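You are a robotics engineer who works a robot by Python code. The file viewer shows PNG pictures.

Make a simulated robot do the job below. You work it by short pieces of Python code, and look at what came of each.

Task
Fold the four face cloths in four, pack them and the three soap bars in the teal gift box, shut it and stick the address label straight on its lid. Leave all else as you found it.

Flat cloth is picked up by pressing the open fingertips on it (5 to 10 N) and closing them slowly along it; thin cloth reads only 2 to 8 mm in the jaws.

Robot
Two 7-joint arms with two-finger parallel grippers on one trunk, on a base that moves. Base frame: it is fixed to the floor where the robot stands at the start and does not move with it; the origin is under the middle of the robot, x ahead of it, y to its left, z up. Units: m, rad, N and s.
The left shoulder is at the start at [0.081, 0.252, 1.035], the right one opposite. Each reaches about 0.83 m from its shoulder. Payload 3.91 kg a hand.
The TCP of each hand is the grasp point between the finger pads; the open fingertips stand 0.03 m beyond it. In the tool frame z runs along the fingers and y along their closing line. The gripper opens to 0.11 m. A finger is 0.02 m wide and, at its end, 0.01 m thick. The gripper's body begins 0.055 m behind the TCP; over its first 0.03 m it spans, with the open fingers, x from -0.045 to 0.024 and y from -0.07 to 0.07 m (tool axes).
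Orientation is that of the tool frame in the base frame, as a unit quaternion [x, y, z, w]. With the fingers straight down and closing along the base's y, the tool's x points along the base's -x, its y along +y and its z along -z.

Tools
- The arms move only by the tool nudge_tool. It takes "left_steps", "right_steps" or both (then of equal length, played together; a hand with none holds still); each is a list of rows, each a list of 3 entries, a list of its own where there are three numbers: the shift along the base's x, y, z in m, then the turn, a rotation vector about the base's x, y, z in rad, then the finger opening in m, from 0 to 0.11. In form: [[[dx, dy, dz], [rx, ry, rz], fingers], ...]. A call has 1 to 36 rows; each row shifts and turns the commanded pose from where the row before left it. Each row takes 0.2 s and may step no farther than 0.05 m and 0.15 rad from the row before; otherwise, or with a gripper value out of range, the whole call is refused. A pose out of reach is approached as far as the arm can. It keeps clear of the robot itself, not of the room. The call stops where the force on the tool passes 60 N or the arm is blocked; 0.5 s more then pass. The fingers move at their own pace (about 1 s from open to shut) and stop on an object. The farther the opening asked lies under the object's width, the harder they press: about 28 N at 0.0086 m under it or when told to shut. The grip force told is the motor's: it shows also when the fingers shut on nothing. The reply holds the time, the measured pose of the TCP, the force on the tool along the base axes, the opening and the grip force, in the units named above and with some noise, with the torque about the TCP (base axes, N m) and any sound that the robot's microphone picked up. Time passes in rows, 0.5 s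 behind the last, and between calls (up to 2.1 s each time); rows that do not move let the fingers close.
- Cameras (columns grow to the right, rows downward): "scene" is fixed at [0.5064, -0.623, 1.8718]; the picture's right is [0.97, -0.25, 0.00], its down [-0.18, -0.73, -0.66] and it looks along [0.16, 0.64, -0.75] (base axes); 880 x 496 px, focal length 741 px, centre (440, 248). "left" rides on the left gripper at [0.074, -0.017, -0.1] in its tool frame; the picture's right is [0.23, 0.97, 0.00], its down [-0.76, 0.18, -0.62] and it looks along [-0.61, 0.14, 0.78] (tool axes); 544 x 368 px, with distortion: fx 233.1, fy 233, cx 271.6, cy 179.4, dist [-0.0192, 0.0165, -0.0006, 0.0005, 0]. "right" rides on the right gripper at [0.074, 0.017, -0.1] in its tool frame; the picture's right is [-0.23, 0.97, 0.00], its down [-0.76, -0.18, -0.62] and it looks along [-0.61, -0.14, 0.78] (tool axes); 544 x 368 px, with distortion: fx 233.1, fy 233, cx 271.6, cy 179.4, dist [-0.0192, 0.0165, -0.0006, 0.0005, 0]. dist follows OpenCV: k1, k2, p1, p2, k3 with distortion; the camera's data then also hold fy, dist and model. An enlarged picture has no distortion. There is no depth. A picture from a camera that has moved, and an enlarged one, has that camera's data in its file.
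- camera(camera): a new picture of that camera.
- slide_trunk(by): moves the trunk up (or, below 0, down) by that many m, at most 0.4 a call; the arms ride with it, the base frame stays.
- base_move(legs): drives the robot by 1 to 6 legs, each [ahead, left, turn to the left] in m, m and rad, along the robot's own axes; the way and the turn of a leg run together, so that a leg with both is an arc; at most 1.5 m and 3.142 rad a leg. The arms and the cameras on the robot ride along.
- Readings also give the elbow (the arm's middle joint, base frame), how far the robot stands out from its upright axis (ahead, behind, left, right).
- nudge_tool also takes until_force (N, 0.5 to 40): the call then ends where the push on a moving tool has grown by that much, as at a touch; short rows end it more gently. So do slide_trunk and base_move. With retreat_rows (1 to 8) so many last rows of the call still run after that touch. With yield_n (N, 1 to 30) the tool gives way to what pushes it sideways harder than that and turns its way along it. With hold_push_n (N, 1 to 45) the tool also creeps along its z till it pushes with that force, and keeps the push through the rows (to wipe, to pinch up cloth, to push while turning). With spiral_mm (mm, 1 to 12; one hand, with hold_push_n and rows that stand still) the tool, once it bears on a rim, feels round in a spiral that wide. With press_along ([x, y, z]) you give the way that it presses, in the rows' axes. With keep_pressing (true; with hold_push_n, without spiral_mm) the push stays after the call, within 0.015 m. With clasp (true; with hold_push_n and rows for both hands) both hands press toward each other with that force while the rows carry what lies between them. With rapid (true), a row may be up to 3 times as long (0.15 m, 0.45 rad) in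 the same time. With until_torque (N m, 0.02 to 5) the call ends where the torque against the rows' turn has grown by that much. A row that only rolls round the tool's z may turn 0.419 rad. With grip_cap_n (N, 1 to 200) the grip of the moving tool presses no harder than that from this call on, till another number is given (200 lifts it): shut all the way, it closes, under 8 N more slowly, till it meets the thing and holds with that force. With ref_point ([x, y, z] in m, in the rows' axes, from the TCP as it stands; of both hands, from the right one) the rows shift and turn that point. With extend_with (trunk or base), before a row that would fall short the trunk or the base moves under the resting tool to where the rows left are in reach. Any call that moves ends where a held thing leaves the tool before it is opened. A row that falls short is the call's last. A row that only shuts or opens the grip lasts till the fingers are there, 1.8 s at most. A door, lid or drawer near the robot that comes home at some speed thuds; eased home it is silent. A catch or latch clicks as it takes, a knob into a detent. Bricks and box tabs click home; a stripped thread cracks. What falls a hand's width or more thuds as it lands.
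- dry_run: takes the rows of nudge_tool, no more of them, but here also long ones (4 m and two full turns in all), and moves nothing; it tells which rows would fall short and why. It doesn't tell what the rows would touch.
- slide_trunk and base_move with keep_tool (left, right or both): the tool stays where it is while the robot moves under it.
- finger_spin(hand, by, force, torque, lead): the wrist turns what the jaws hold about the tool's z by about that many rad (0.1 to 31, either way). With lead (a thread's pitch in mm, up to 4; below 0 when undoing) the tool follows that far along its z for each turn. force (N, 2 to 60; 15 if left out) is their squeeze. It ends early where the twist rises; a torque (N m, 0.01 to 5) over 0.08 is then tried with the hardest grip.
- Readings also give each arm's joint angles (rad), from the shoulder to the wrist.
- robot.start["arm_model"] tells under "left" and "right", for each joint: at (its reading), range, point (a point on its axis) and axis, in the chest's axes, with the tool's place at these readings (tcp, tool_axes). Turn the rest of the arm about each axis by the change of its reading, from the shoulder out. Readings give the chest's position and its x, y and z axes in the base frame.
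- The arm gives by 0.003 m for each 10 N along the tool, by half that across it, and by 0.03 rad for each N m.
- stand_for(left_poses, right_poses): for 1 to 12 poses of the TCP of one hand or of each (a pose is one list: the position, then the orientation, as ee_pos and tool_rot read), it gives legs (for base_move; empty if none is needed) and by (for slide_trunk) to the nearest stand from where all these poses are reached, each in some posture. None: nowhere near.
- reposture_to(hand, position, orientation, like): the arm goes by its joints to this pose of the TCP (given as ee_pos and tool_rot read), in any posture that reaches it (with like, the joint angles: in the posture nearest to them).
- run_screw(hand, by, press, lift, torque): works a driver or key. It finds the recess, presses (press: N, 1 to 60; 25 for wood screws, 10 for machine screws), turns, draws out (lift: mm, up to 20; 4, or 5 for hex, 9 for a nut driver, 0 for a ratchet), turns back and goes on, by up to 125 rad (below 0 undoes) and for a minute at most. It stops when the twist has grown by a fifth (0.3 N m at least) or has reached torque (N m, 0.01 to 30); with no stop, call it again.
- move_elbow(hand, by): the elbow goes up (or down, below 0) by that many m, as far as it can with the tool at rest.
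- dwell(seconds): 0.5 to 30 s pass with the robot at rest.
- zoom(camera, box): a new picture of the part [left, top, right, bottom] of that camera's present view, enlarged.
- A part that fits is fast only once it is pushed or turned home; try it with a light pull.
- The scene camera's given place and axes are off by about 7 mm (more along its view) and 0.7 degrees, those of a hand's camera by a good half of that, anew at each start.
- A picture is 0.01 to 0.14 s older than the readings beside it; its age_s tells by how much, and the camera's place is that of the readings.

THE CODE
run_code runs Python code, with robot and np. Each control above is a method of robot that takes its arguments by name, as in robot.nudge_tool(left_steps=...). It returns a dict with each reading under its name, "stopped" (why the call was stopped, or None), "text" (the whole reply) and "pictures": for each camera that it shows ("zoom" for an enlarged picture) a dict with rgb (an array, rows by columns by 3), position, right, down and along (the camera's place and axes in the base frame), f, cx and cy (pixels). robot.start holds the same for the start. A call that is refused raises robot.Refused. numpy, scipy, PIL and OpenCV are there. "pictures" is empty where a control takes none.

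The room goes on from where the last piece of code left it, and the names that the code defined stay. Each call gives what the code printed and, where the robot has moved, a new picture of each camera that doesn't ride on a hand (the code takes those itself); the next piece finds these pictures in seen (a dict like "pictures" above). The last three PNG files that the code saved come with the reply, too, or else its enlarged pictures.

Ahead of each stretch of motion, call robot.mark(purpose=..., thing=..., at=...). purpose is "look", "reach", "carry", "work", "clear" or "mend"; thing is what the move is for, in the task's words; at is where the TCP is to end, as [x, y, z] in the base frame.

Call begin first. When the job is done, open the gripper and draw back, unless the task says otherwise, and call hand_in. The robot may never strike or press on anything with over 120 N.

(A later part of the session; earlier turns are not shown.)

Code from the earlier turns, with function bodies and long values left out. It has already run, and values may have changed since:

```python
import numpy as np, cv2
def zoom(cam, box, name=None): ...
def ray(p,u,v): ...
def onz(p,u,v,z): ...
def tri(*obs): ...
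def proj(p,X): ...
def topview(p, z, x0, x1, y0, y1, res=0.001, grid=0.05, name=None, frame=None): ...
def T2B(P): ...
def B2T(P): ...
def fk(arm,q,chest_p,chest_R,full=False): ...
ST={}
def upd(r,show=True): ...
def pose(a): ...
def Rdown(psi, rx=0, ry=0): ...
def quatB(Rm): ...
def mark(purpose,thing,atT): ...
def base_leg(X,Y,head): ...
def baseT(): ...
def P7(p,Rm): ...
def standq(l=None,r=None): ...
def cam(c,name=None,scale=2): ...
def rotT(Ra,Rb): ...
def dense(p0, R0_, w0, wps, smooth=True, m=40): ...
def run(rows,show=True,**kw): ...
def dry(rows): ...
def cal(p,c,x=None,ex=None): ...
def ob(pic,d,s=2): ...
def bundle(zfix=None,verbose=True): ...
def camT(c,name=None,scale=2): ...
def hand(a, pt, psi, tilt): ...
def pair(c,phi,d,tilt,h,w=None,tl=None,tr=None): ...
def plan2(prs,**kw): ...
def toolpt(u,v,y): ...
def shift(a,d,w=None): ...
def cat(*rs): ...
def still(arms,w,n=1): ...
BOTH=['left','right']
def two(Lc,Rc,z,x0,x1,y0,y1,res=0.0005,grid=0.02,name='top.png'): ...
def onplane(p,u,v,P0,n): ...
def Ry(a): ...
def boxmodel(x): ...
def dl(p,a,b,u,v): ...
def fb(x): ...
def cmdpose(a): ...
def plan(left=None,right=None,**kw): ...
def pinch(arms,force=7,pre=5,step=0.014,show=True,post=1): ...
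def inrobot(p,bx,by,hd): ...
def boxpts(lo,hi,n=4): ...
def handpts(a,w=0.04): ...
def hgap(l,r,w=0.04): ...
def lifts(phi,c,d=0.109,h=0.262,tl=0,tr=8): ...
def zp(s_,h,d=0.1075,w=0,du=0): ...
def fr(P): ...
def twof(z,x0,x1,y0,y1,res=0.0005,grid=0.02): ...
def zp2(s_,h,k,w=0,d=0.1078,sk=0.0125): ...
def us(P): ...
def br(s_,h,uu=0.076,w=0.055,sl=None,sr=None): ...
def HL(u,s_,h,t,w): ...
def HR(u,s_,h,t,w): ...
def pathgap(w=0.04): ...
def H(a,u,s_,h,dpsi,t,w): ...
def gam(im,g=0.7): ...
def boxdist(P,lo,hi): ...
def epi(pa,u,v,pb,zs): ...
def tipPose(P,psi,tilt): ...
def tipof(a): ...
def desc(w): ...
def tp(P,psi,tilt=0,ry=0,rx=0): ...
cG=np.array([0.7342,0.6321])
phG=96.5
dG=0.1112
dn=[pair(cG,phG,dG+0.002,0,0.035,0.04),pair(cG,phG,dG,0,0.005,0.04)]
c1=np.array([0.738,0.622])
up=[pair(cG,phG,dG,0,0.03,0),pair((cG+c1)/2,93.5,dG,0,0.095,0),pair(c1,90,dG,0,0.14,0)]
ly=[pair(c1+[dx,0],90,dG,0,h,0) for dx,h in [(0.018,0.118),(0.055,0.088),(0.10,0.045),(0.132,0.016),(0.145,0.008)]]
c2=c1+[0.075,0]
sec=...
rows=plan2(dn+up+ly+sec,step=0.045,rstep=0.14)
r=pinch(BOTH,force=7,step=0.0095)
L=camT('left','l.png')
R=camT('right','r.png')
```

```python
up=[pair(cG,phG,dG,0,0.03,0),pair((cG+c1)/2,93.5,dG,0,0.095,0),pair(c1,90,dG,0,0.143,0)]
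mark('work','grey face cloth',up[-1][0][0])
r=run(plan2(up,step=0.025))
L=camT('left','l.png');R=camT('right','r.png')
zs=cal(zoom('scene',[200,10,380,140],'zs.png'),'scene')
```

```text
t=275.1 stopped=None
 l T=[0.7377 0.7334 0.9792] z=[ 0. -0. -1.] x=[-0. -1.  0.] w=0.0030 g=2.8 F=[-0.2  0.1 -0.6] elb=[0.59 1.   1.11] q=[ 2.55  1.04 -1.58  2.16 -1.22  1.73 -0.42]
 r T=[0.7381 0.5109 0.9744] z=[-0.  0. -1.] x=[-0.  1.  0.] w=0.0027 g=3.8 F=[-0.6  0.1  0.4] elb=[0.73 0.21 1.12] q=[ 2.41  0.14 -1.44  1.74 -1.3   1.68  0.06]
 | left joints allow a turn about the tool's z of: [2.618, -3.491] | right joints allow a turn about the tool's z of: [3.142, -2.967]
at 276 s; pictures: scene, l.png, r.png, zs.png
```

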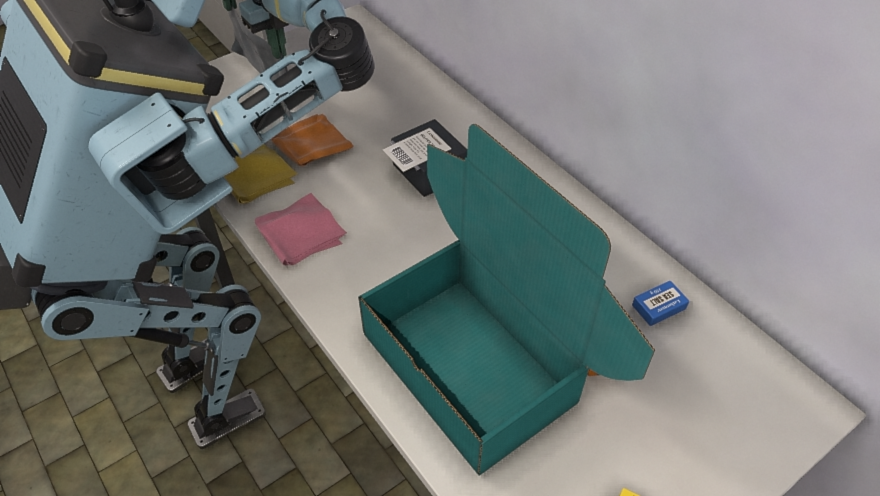

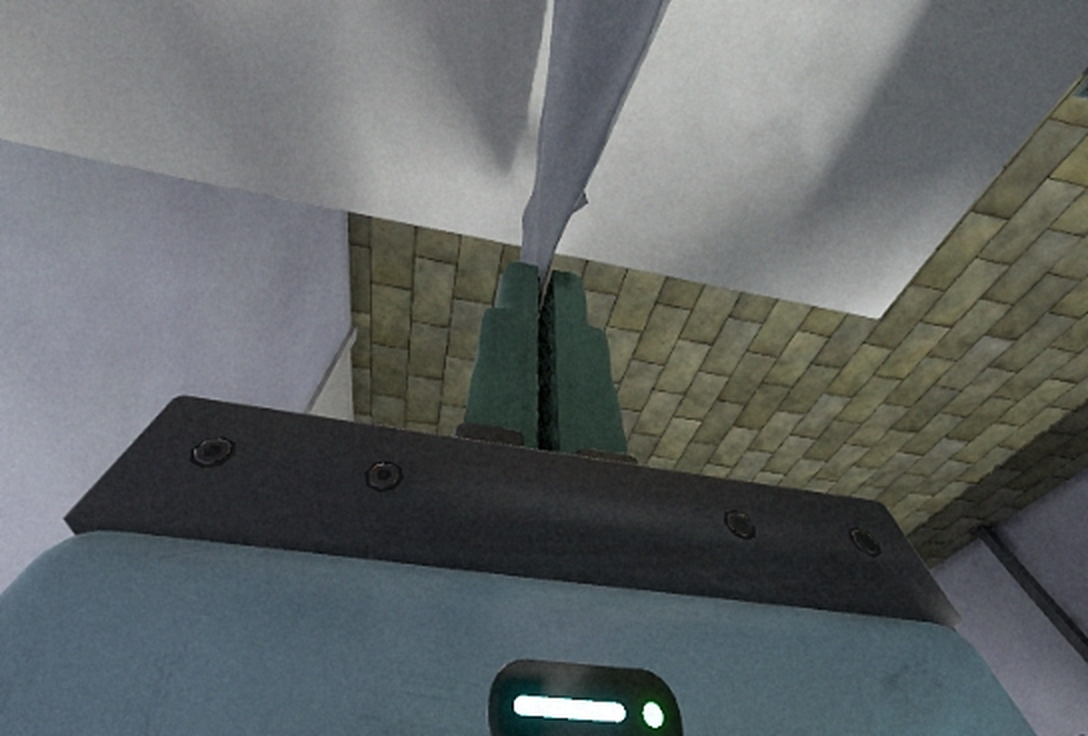

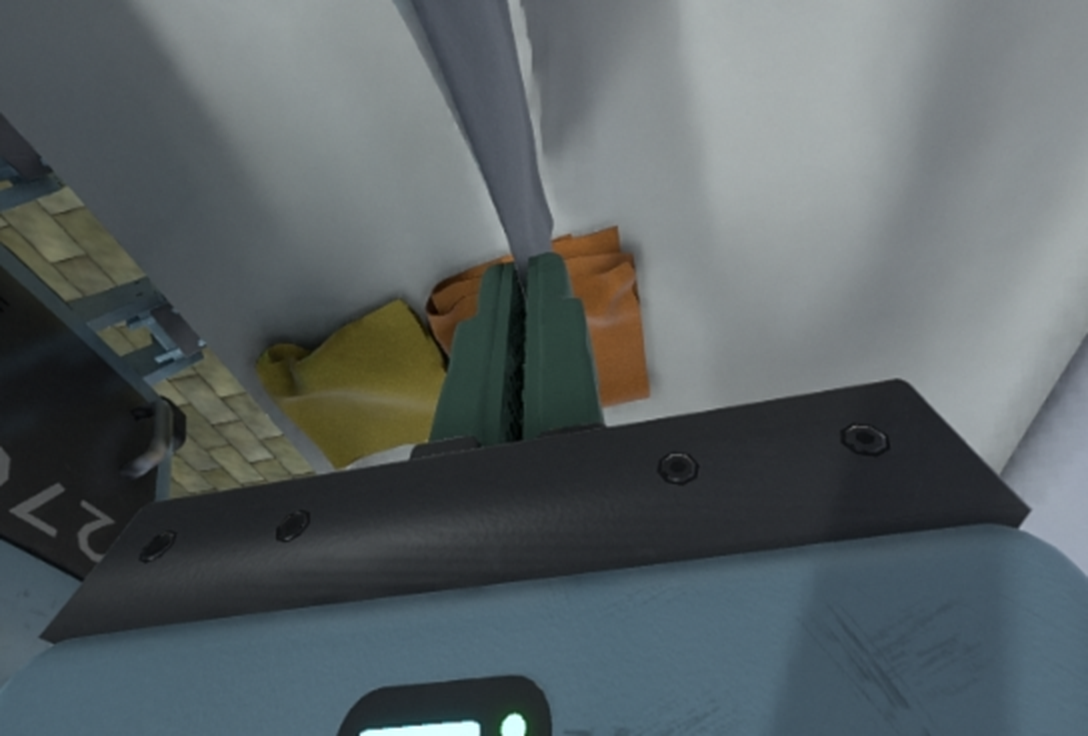

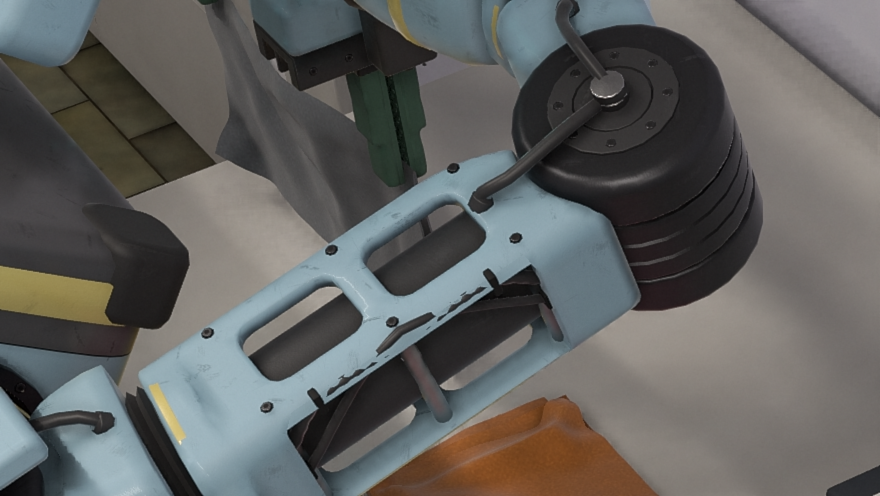

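```python
ly=[pair(c1+[dx,0],90,dG,0,h,0) for dx,h in [(0.018,0.119),(0.055,0.088),(0.10,0.045),(0.132,0.016),(0.145,0.008)]]
mark('work','grey face cloth',ly[-1][0][0])
r=run(plan2(ly,step=0.022))
L=camT('left','l.png');R=camT('right','r.png')
two(L,R,0.803,0.66,0.96,0.44,0.80,res=0.0006,grid=0.05)
```

```text
t=278.5 stopped=None
 l T=[0.8833 0.7329 0.8442] z=[-0.    0.01 -1.  ] x=[ 0.   -1.   -0.01] w=0.0030 g=2.8 F=[-0.2 -0.   0. ] elb=[0.66 0.94 1.06] q=[ 2.27  0.8  -1.73  1.66 -1.5   1.49 -0.71]
 r T=[0.8825 0.5106 0.8383] z=[ 0.  0. -1.] x=[-0.  1.  0.] w=0.0027 g=3.7 F=[-0.6 -0.2  0.3] elb=[0.74 0.24 1.04] q=[ 2.19  0.04 -1.64  1.24 -1.52  1.52 -0.38]
 | left joints allow a turn about the tool's z of: [2.269, -3.665] | right joints allow a turn about the tool's z of: [3.316, -2.618]
at 278 s; pictures: scene, l.png, r.png, top.png
```

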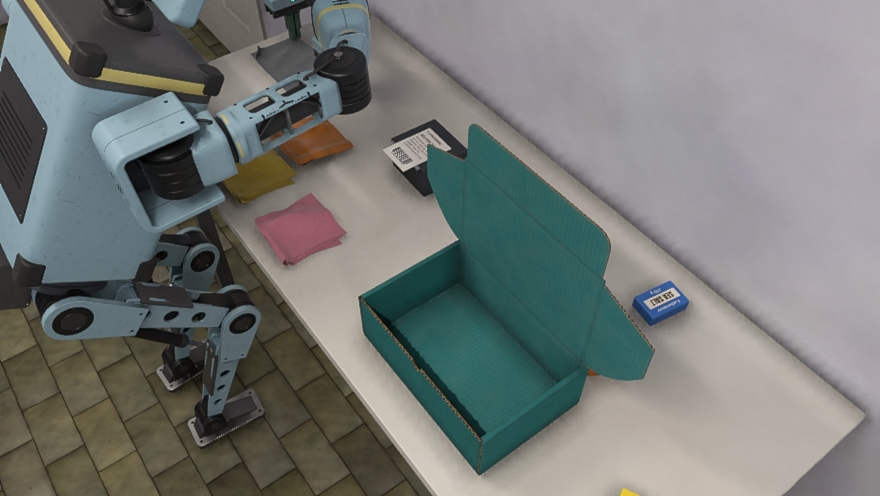

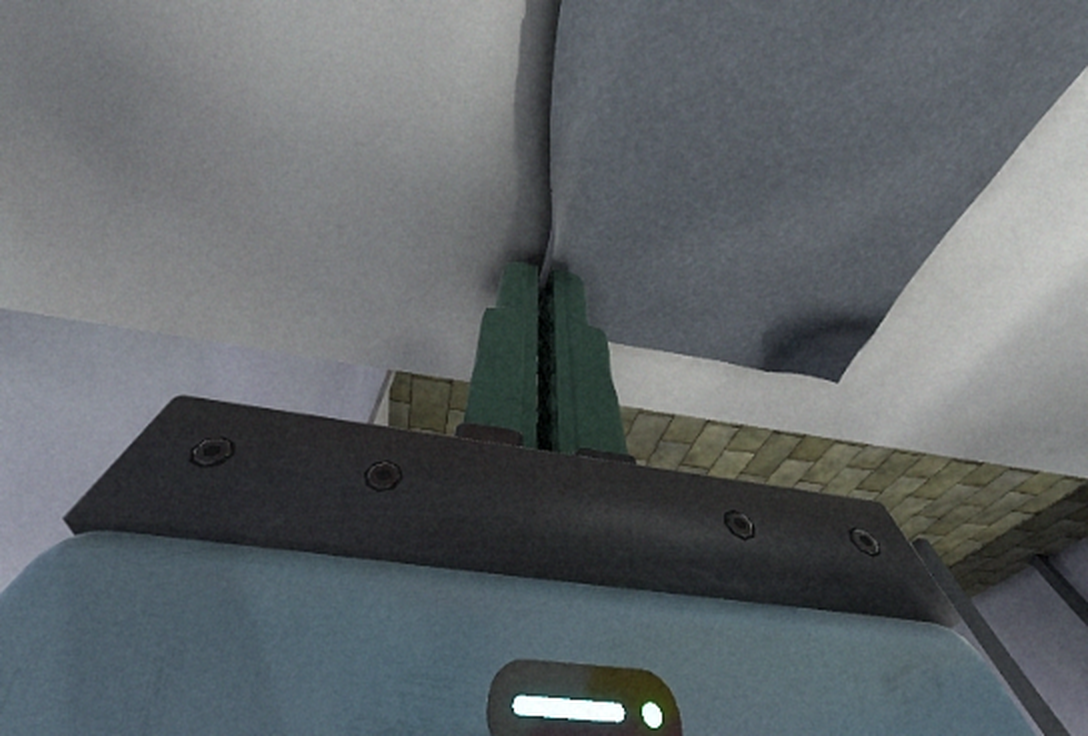

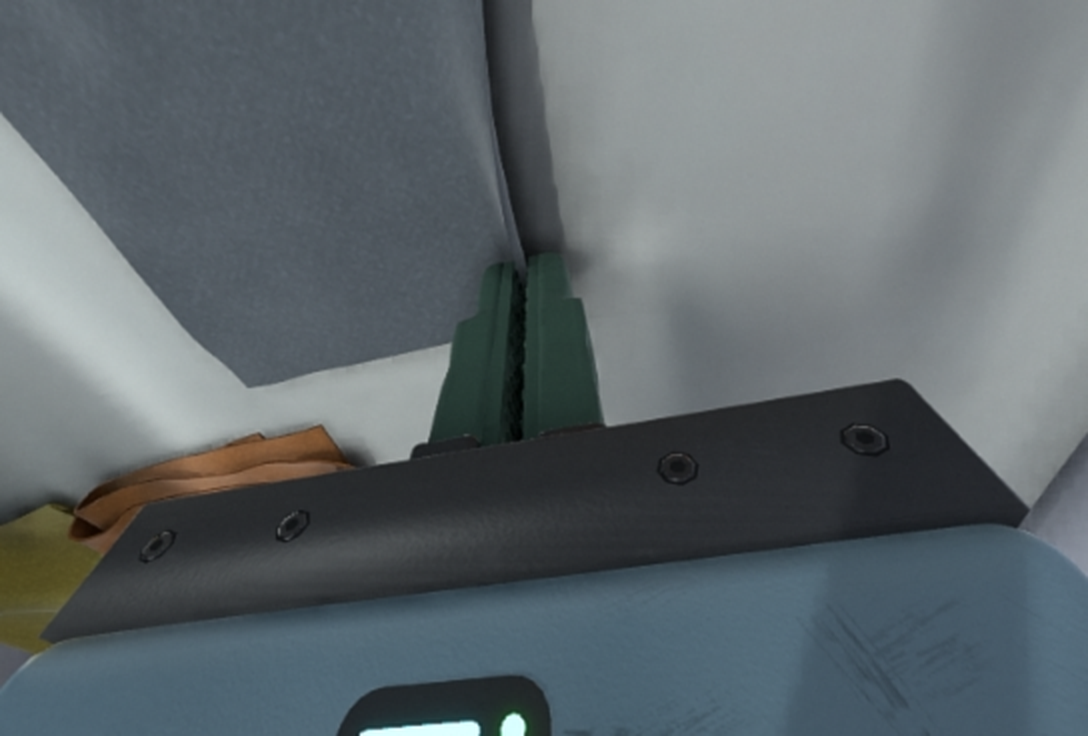

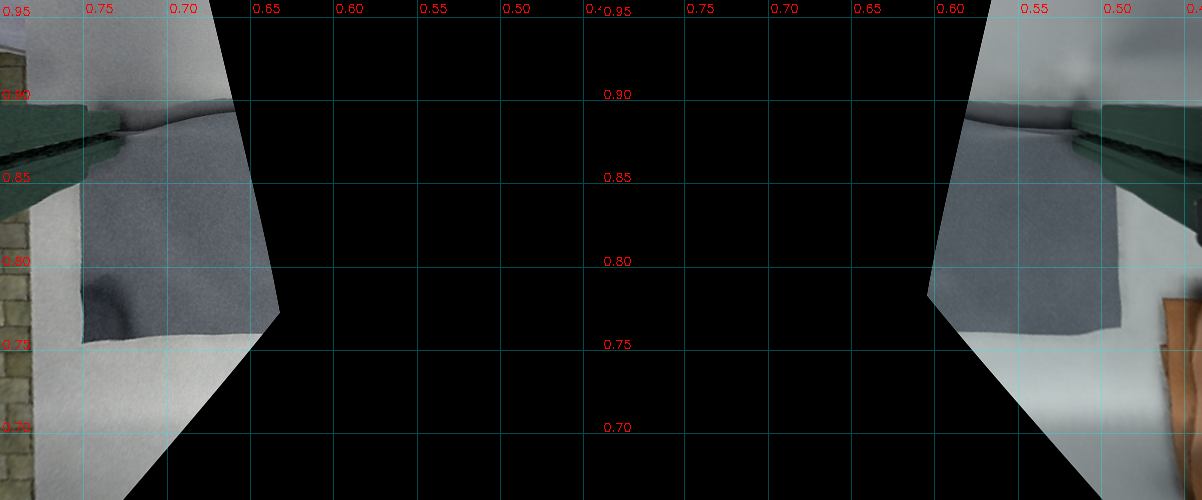

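```python
c2=np.array([0.827,0.621])
sec=[pair(c1+[0.155,0],90,dG+0.002,0,0.022,0.034),pair(c1+[0.152,0],88,dG+0.004,2,0.055,0.04),pair(c2+[0.035,0],60,0.092,15,0.08,0.04),pair(c2+[0.008,0],25,0.066,25,0.08,0.04),pair(c2,0,0.053,28,0.065,0.04)]
rows=cat(still(BOTH,0.016),plan2(sec,step=0.04,rstep=0.14)); print(pathgap(0.04).min()); d=dry(rows)
if 'every row' in d['text']:
    mark('reach','grey face cloth',sec[-1][0][0])
    r=run(rows)
    L=camT('left','l.png');R=camT('right','r.png')
    two(L,R,0.804,0.70,0.96,0.44,0.80,res=0.0006,grid=0.05)
```

```text
0.011
DRY 15 rows: every row is in reach
t=282.3 stopped=None
 l T=[0.8849 0.6212 0.9026] z=[-0.47  0.   -0.88] x=[-0.88  0.01  0.47] w=0.0397 g=0.0 F=[-0.   1.2 -0.5] elb=[0.73 0.81 1.07] q=[ 2.27  0.34 -1.69  1.09 -1.09  1.9  -2.34]
 r T=[0.7691 0.6207 0.8968] z=[ 0.47 -0.   -0.88] x=[0.88 0.   0.47] w=0.0397 g=0.1 F=[-0.4 -0.3  0.4] elb=[0.72 0.32 1.1 ] q=[ 2.35 -0.2  -1.66  1.63 -1.86  1.56  1.84]
 | left joints allow a turn about the tool's z of: [0.698, -5.585] | right joints allow a turn about the tool's z of: [1.396, -0.175]
at 282 s; pictures: scene, l.png, r.png, top.png
```

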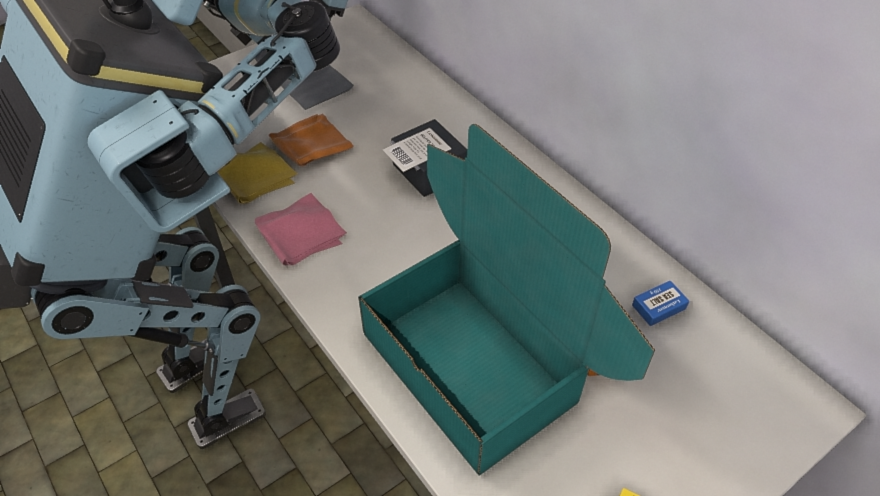

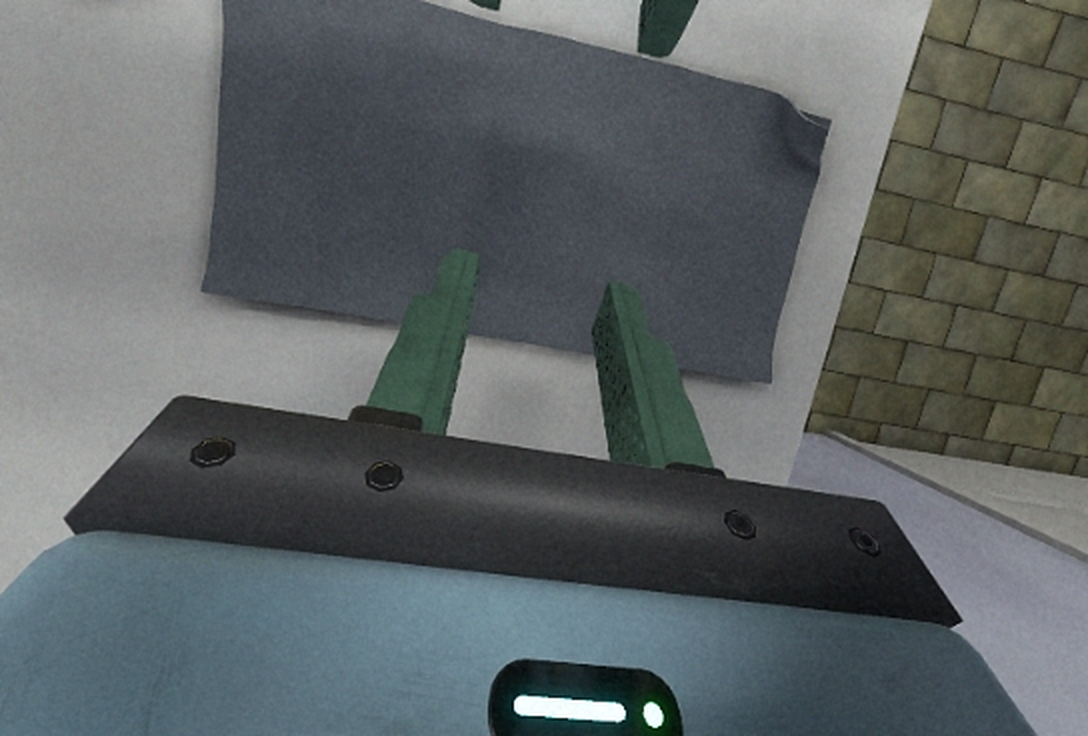

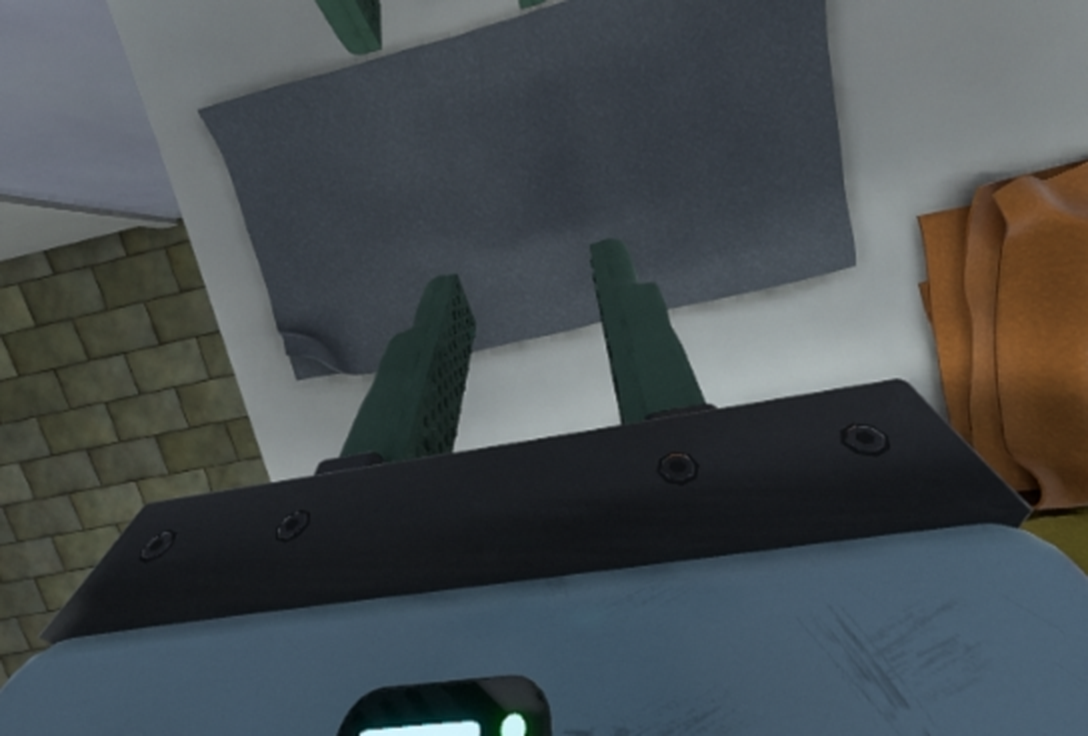

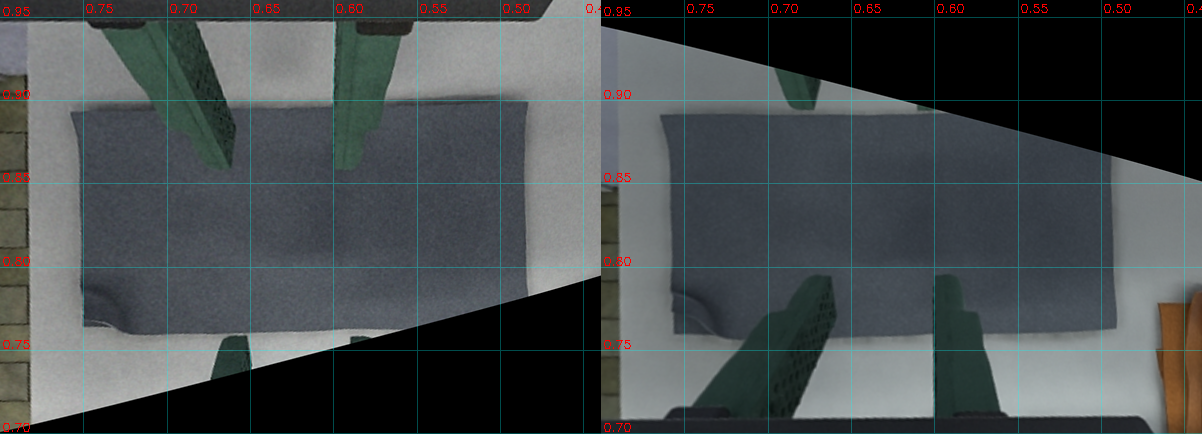

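```python
def vp(dx,dy,h,w,tilt=28):
    l=hand('left',[0.880+dx,0.622+dy,h],180,tilt); r=hand('right',[0.773+dx,0.6285+dy,h],0,tilt)
    return (*l,w),(*r,w)
dn=[vp(0,0,0.03,0.04),vp(0,0,0.006,0.04)]
up=[vp(0,0,0.03,0),vp(0.004,0.004,0.09,0),vp(0.008,0.008,0.14,0)]
ly=[vp(0.008,0.008-dy,h,0) for dy,h in [(0.008,0.113),(0.048,0.10),(0.093,0.066),(0.135,0.027),(0.155,0.013)]]
rows=plan2(dn+up+ly,step=0.03); print(pathgap(0.04).min()); d=dry(rows)
if 'every row' in d['text']:
    mark('reach','grey face cloth',dn[-1][0][0])
    r=run(plan2(dn,step=0.03),show=False)
    r=pinch(BOTH,force=8,step=0.0095)
    L=camT('left','l.png');R=camT('right','r.png')
```

```text
0.033
DRY 15 rows: right hand would fall short: row 7 (row 7: the arm would meet the robot's body; short by 0.03 m and 0.0 rad; another posture of the arm reaches the last pose; with extend_with the robot looks for a place from which the rows are in reach)
at 282 s; pictures: scene
```

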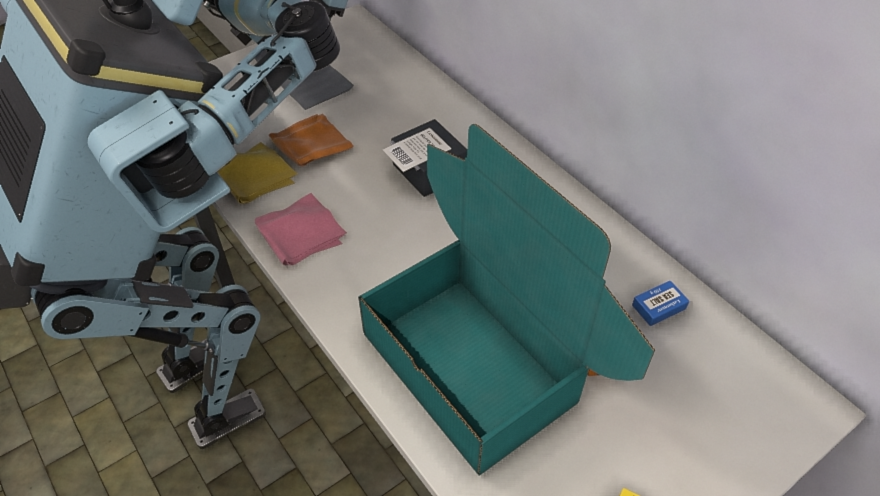

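```python
def vq(c,phi,h,w,tilt=28):
    # the V pair about centre c (mean of the two hands' frames), each hand keeps its own frame offset
    u=np.array([np.cos(np.radians(phi)),np.sin(np.radians(phi))]); c=np.array(c,float); d=0.0535
    l=hand('left',[*(c+d*u+[0,-0.00325]),h],phi+180,tilt); r=hand('right',[*(c-d*u+[0,0.00325]),h],phi,tilt)
    return (*l,w),(*r,w)
c0=np.array([0.8265,0.62525])
for ctop,ph in [((0.8265,0.625),0),((0.845,0.625),0),((0.84,0.625),15)]:
    ctop=np.array(ctop); v=np.array([np.sin(np.radians(ph)),-np.cos(np.radians(ph))])
    up=[vq(c0,0,0.03,0),vq((c0+ctop)/2,ph/2,0.09,0),vq(ctop,ph,0.14,0)]
    ly=[vq(ctop+dy*v,ph,h,0) for dy,h in [(0.008,0.113),(0.048,0.10),(0.093,0.066),(0.135,0.027),(0.155,0.013)]]
    rows=plan2(dn+up+ly,step=0.022); print(ctop,ph,pathgap(0.04).min()); d=dry(rows)
```

```text
[0.8265 0.625 ] 0 0.033
DRY 20 rows: right hand would fall short: row 9 (row 9: the arm would meet the robot's body; short by 0.011 m and 0.0 rad; another posture of the arm reaches the last pose; with extend_with the robot looks for a place from which the rows are in reach)
[0.845 0.625] 0 0.033
DRY 20 rows: every row is in reach
[0.84  0.625] 15 0.033
DRY 20 rows: left hand would fall short: row 19, 20 (row 19: the arm is stretched; short by 0.008 m and 0.0 rad; the last pose is in reach with the trunk moved by -0.15 m; with extend_with the robot looks for a place from which the rows are in reach)
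at 282 s; pictures: scene
```

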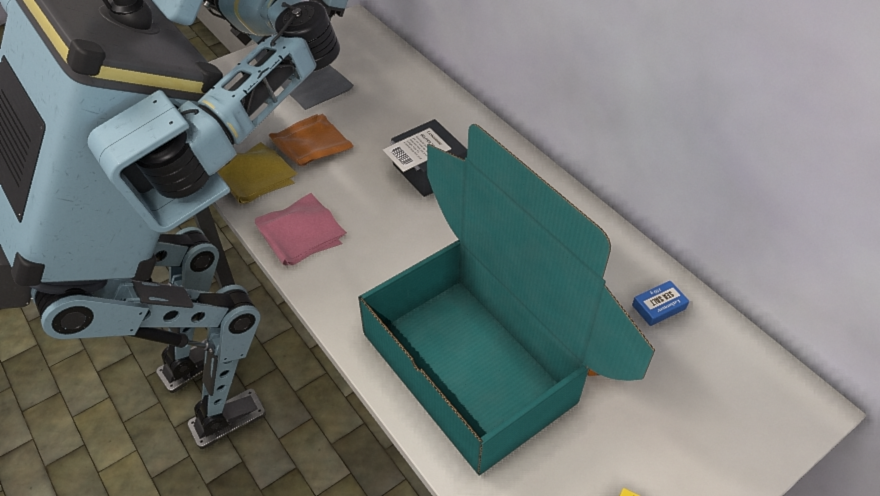

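```python
ctop=np.array([0.845,0.625]); ph=0; v=np.array([0,-1.])
up=[vq(c0,0,0.03,0),vq((c0+ctop)/2,0,0.09,0),vq(ctop,0,0.14,0)]
ly=[vq(ctop+dy*v,0,h,0) for dy,h in [(0.008,0.113),(0.048,0.10),(0.093,0.066),(0.135,0.027),(0.155,0.013)]]
mark('reach','grey face cloth',dn[-1][0][0])
r=run(plan2(dn,step=0.03),show=False)
r=pinch(BOTH,force=8,step=0.0095)
L=camT('left','l.png');R=camT('right','r.png')
```

```text
t=291.0 stopped=None
 l T=[0.8848 0.6212 0.8384] z=[-0.46 -0.01 -0.89] x=[-0.89 -0.    0.46] w=0.0065 g=14.3 F=[-0.8 -0.   7.5] elb=[0.73 0.81 1.04] q=[ 2.19  0.34 -1.73  1.1  -1.14  1.79 -2.37]
 r T=[0.7674 0.6282 0.8329] z=[ 0.48  0.   -0.88] x=[ 0.88 -0.    0.48] w=0.0049 g=27.6 F=[-0.  -0.9  7. ] elb=[0.72 0.33 1.05] q=[ 2.21 -0.23 -1.72  1.6  -2.01  1.54  1.87]
 | left joints allow a turn about the tool's z of: [0.698, -5.585] | right joints allow a turn about the tool's z of: [1.571, -0.349]
at 291 s; pictures: scene, l.png, r.png
```

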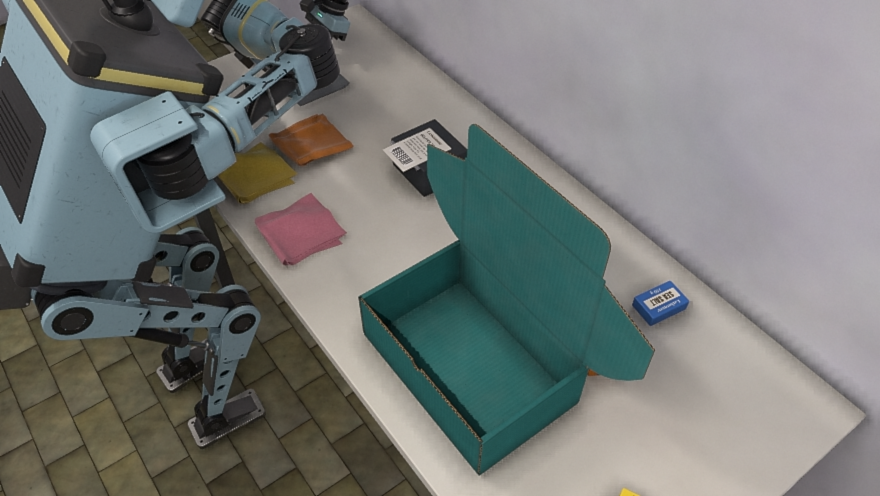

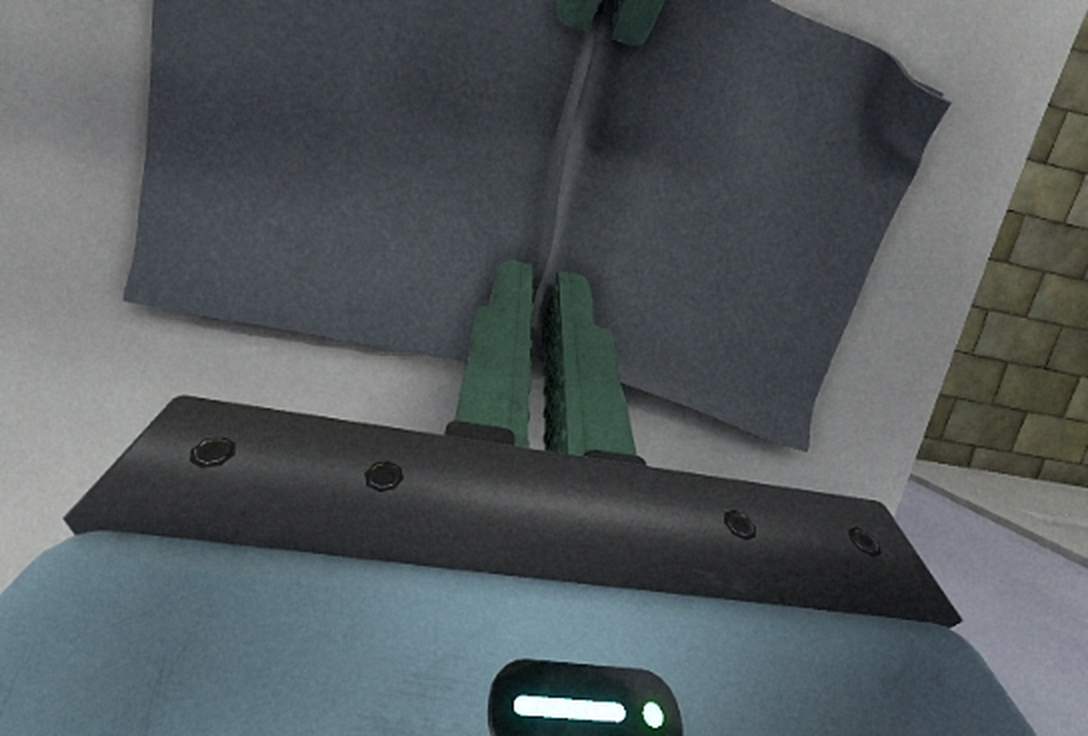

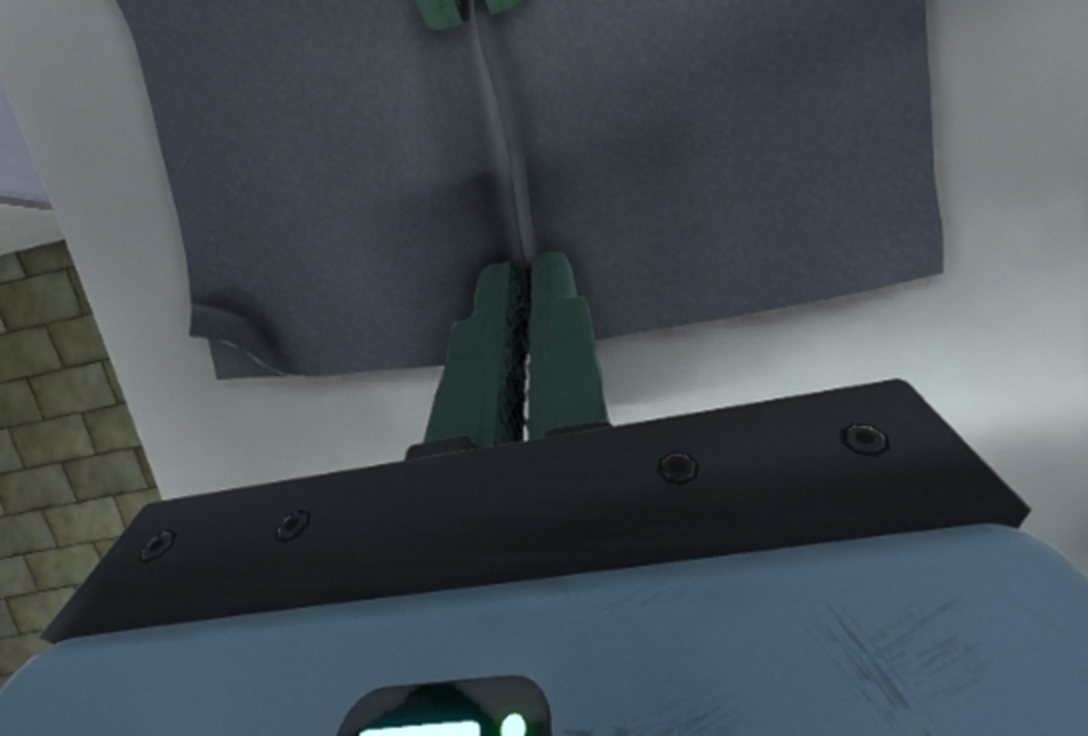

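```python
two(L,R,0.804,0.72,0.94,0.46,0.80,res=0.0006,grid=0.05)
mark('work','grey face cloth',up[-1][0][0])
r=run(plan2(up,step=0.024))
L=camT('left','l.png');R=camT('right','r.png')
```

```text
t=292.7 stopped=None
 l T=[0.9011 0.6219 0.965 ] z=[-0.47  0.01 -0.88] x=[-0.88  0.    0.47] w=0.0043 g=7.9 F=[-4.2  1.  -0.9] elb=[0.73 0.78 1.12] q=[ 2.43  0.25 -1.82  0.92 -0.94  1.99 -2.44]
 r T=[0.7833 0.6286 0.9523] z=[ 0.46 -0.   -0.89] x=[ 0.89 -0.    0.46] w=0.0049 g=28.5 F=[ 3.1 -0.5  1.1] elb=[0.72 0.32 1.09] q=[ 2.31 -0.22 -1.45  1.52 -1.91  1.74  1.69]
 | right hand out of reach, approached as far as the arm can: row 6 (row 6: the arm would meet the robot's body; short by 0.009 m and 0.0 rad) | left joints allow a turn about the tool's z of: [0.524, -5.585] | right joints allow a turn about the tool's z of: [1.396, 0.0]
at 293 s; pictures: scene, top.png, l.png, r.png
```

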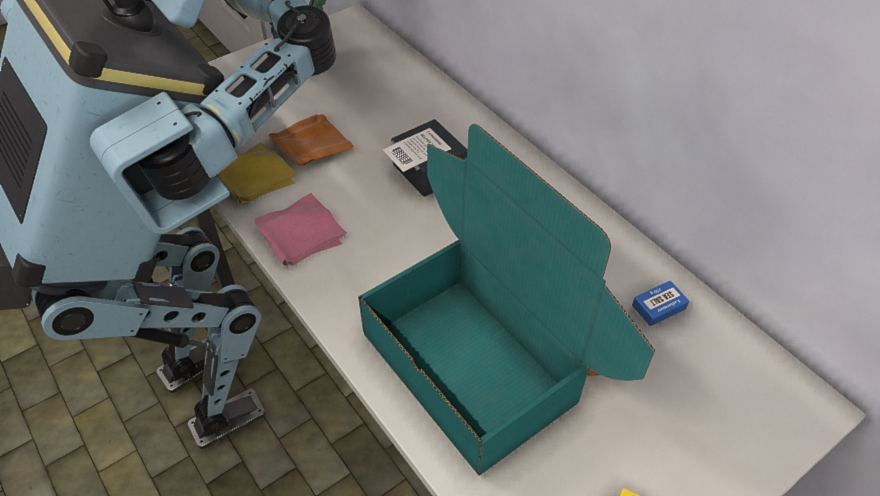

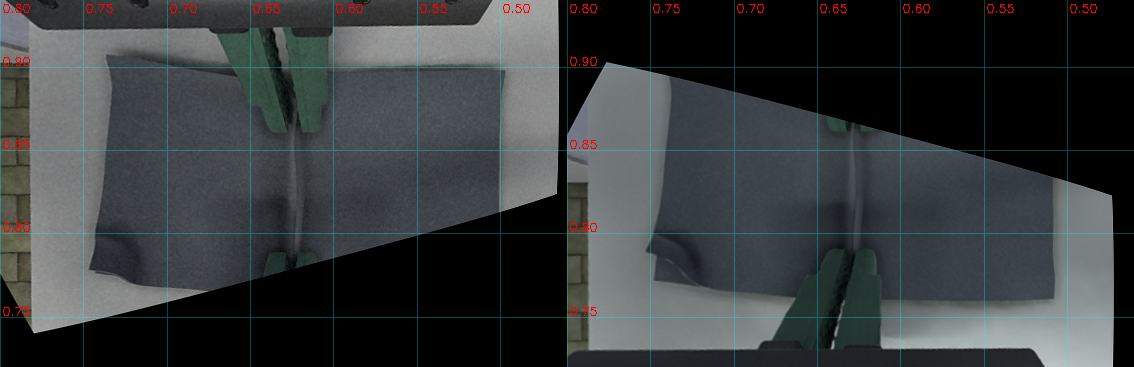

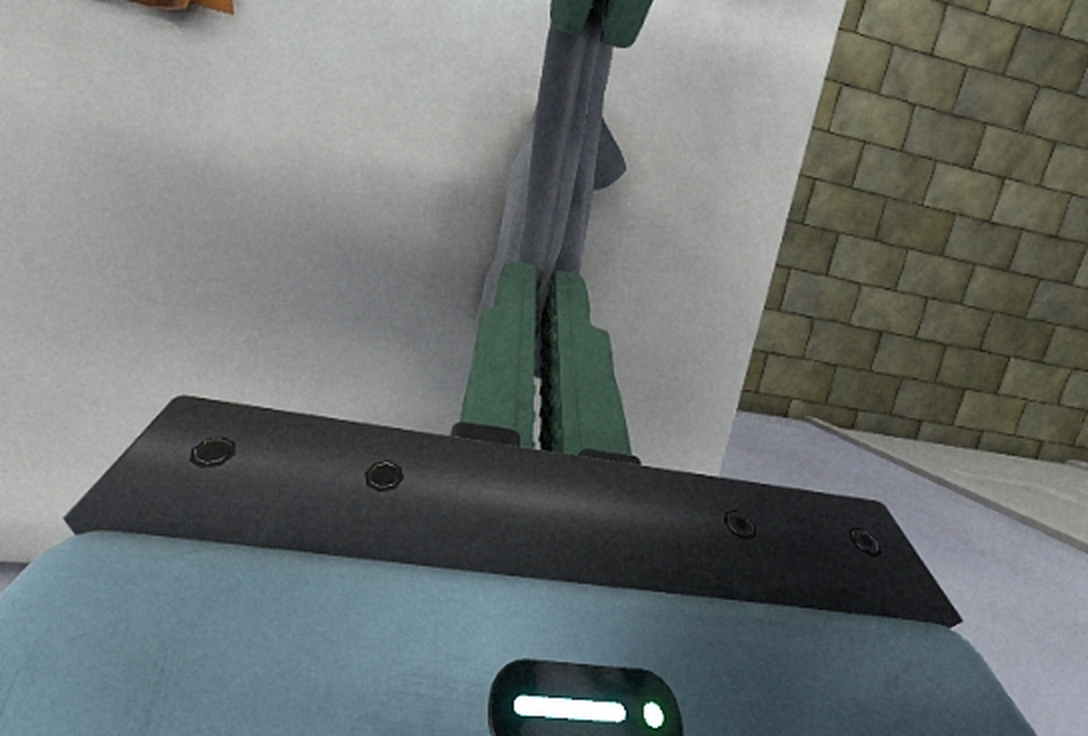

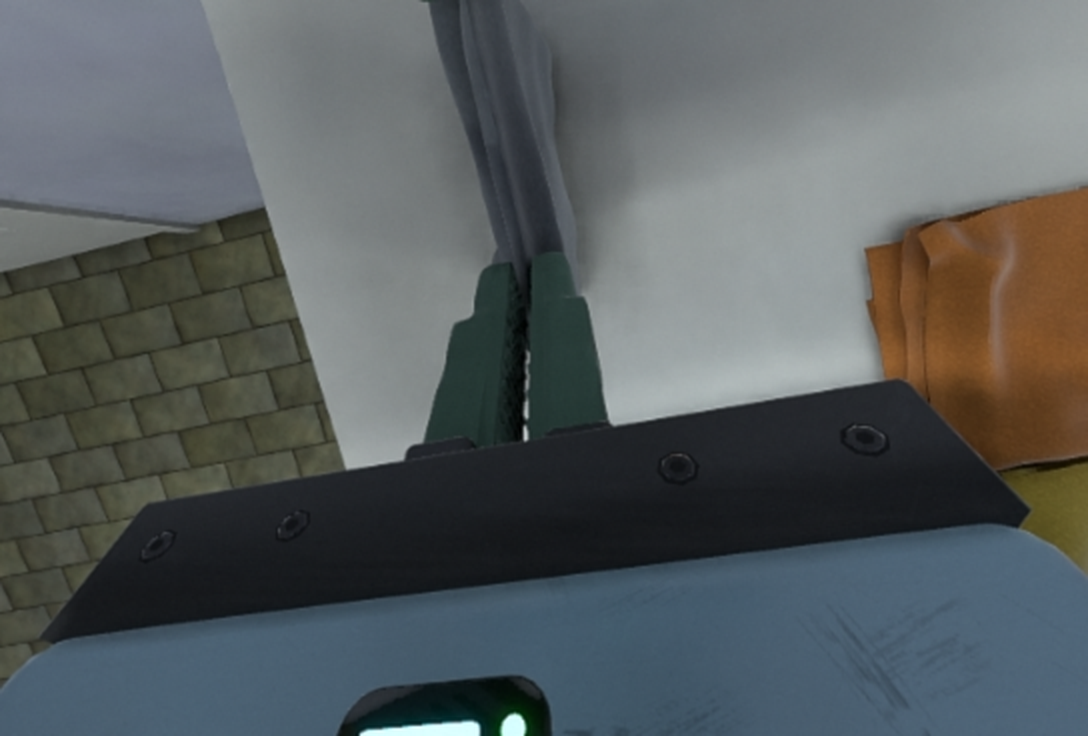

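```python
def vq(c,phi,h,w,tilt=28,d=0.0535,tr=None):
    u=np.array([np.cos(np.radians(phi)),np.sin(np.radians(phi))]); c=np.array(c,float)
    l=hand('left',[*(c+d*u+[0,-0.00325]),h],phi+180,tilt); r=hand('right',[*(c-d*u+[0,0.00325]),h],phi,tilt if tr is None else tr)
    return (*l,w),(*r,w)
ctop=np.array([0.852,0.621])
up2=[vq(ctop,0,0.142,0,26,0.0515,24)]
ly=[vq(ctop+dy*v,0,h,0,26,0.0515,24) for dy,h in [(0.009,0.115),(0.048,0.098),(0.093,0.064),(0.133,0.027),(0.152,0.013)]]
rows=plan2(up2,step=0.015); print(pathgap(0.01).min()); d=dry(rows)
rows=plan2(up2+ly,step=0.02); print(pathgap(0.01).min()); d=dry(rows)
```

```text
0.015
DRY 3 rows: every row is in reach
0.015
DRY 13 rows: every row is in reach
at 295 s; pictures: scene
```

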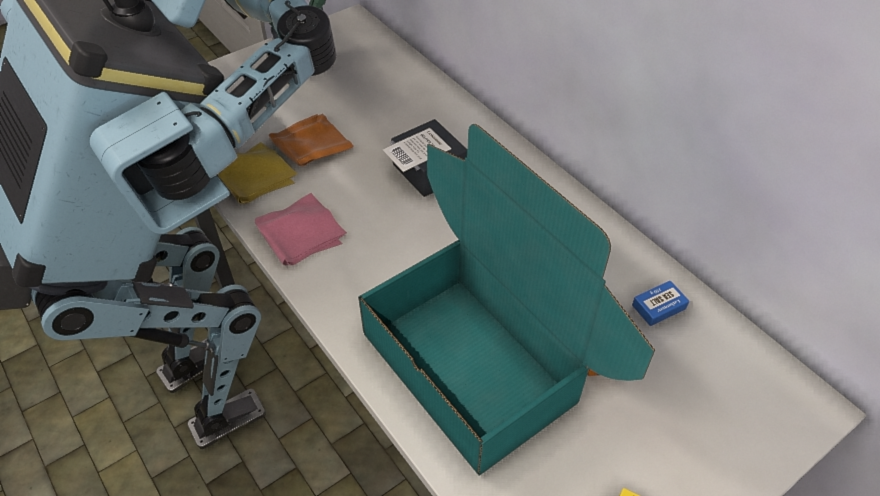

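```python
mark('work','grey face cloth',ly[-1][0][0])
r=run(plan2(up2+ly,step=0.02))
L=camT('left','l.png');R=camT('right','r.png')
two(L,R,0.806,0.74,0.96,0.42,0.68,res=0.0005,grid=0.05)
```

```text
t=298.3 stopped=None
 l T=[0.9076 0.4673 0.8496] z=[-0.44 -0.01 -0.9 ] x=[-0.9  -0.    0.44] w=0.0046 g=8.0 F=[-0.2  1.1  0.2] elb=[0.73 0.63 1.04] q=[ 2.19 -0.22 -1.83  0.43 -1.04  1.85 -2.48]
 r T=[0.7965 0.4724 0.845 ] z=[ 0.4   0.   -0.92] x=[0.92 0.   0.4 ] w=0.0049 g=27.8 F=[-0.7 -0.1  0.3] elb=[0.74 0.16 1.04] q=[ 2.17  0.26 -1.63  1.99 -2.    1.58  1.72]
 | left joints allow a turn about the tool's z of: [0.524, -1.92] | right joints allow a turn about the tool's z of: [1.571, -4.887]
at 298 s; pictures: scene, l.png, r.png, top.png
```

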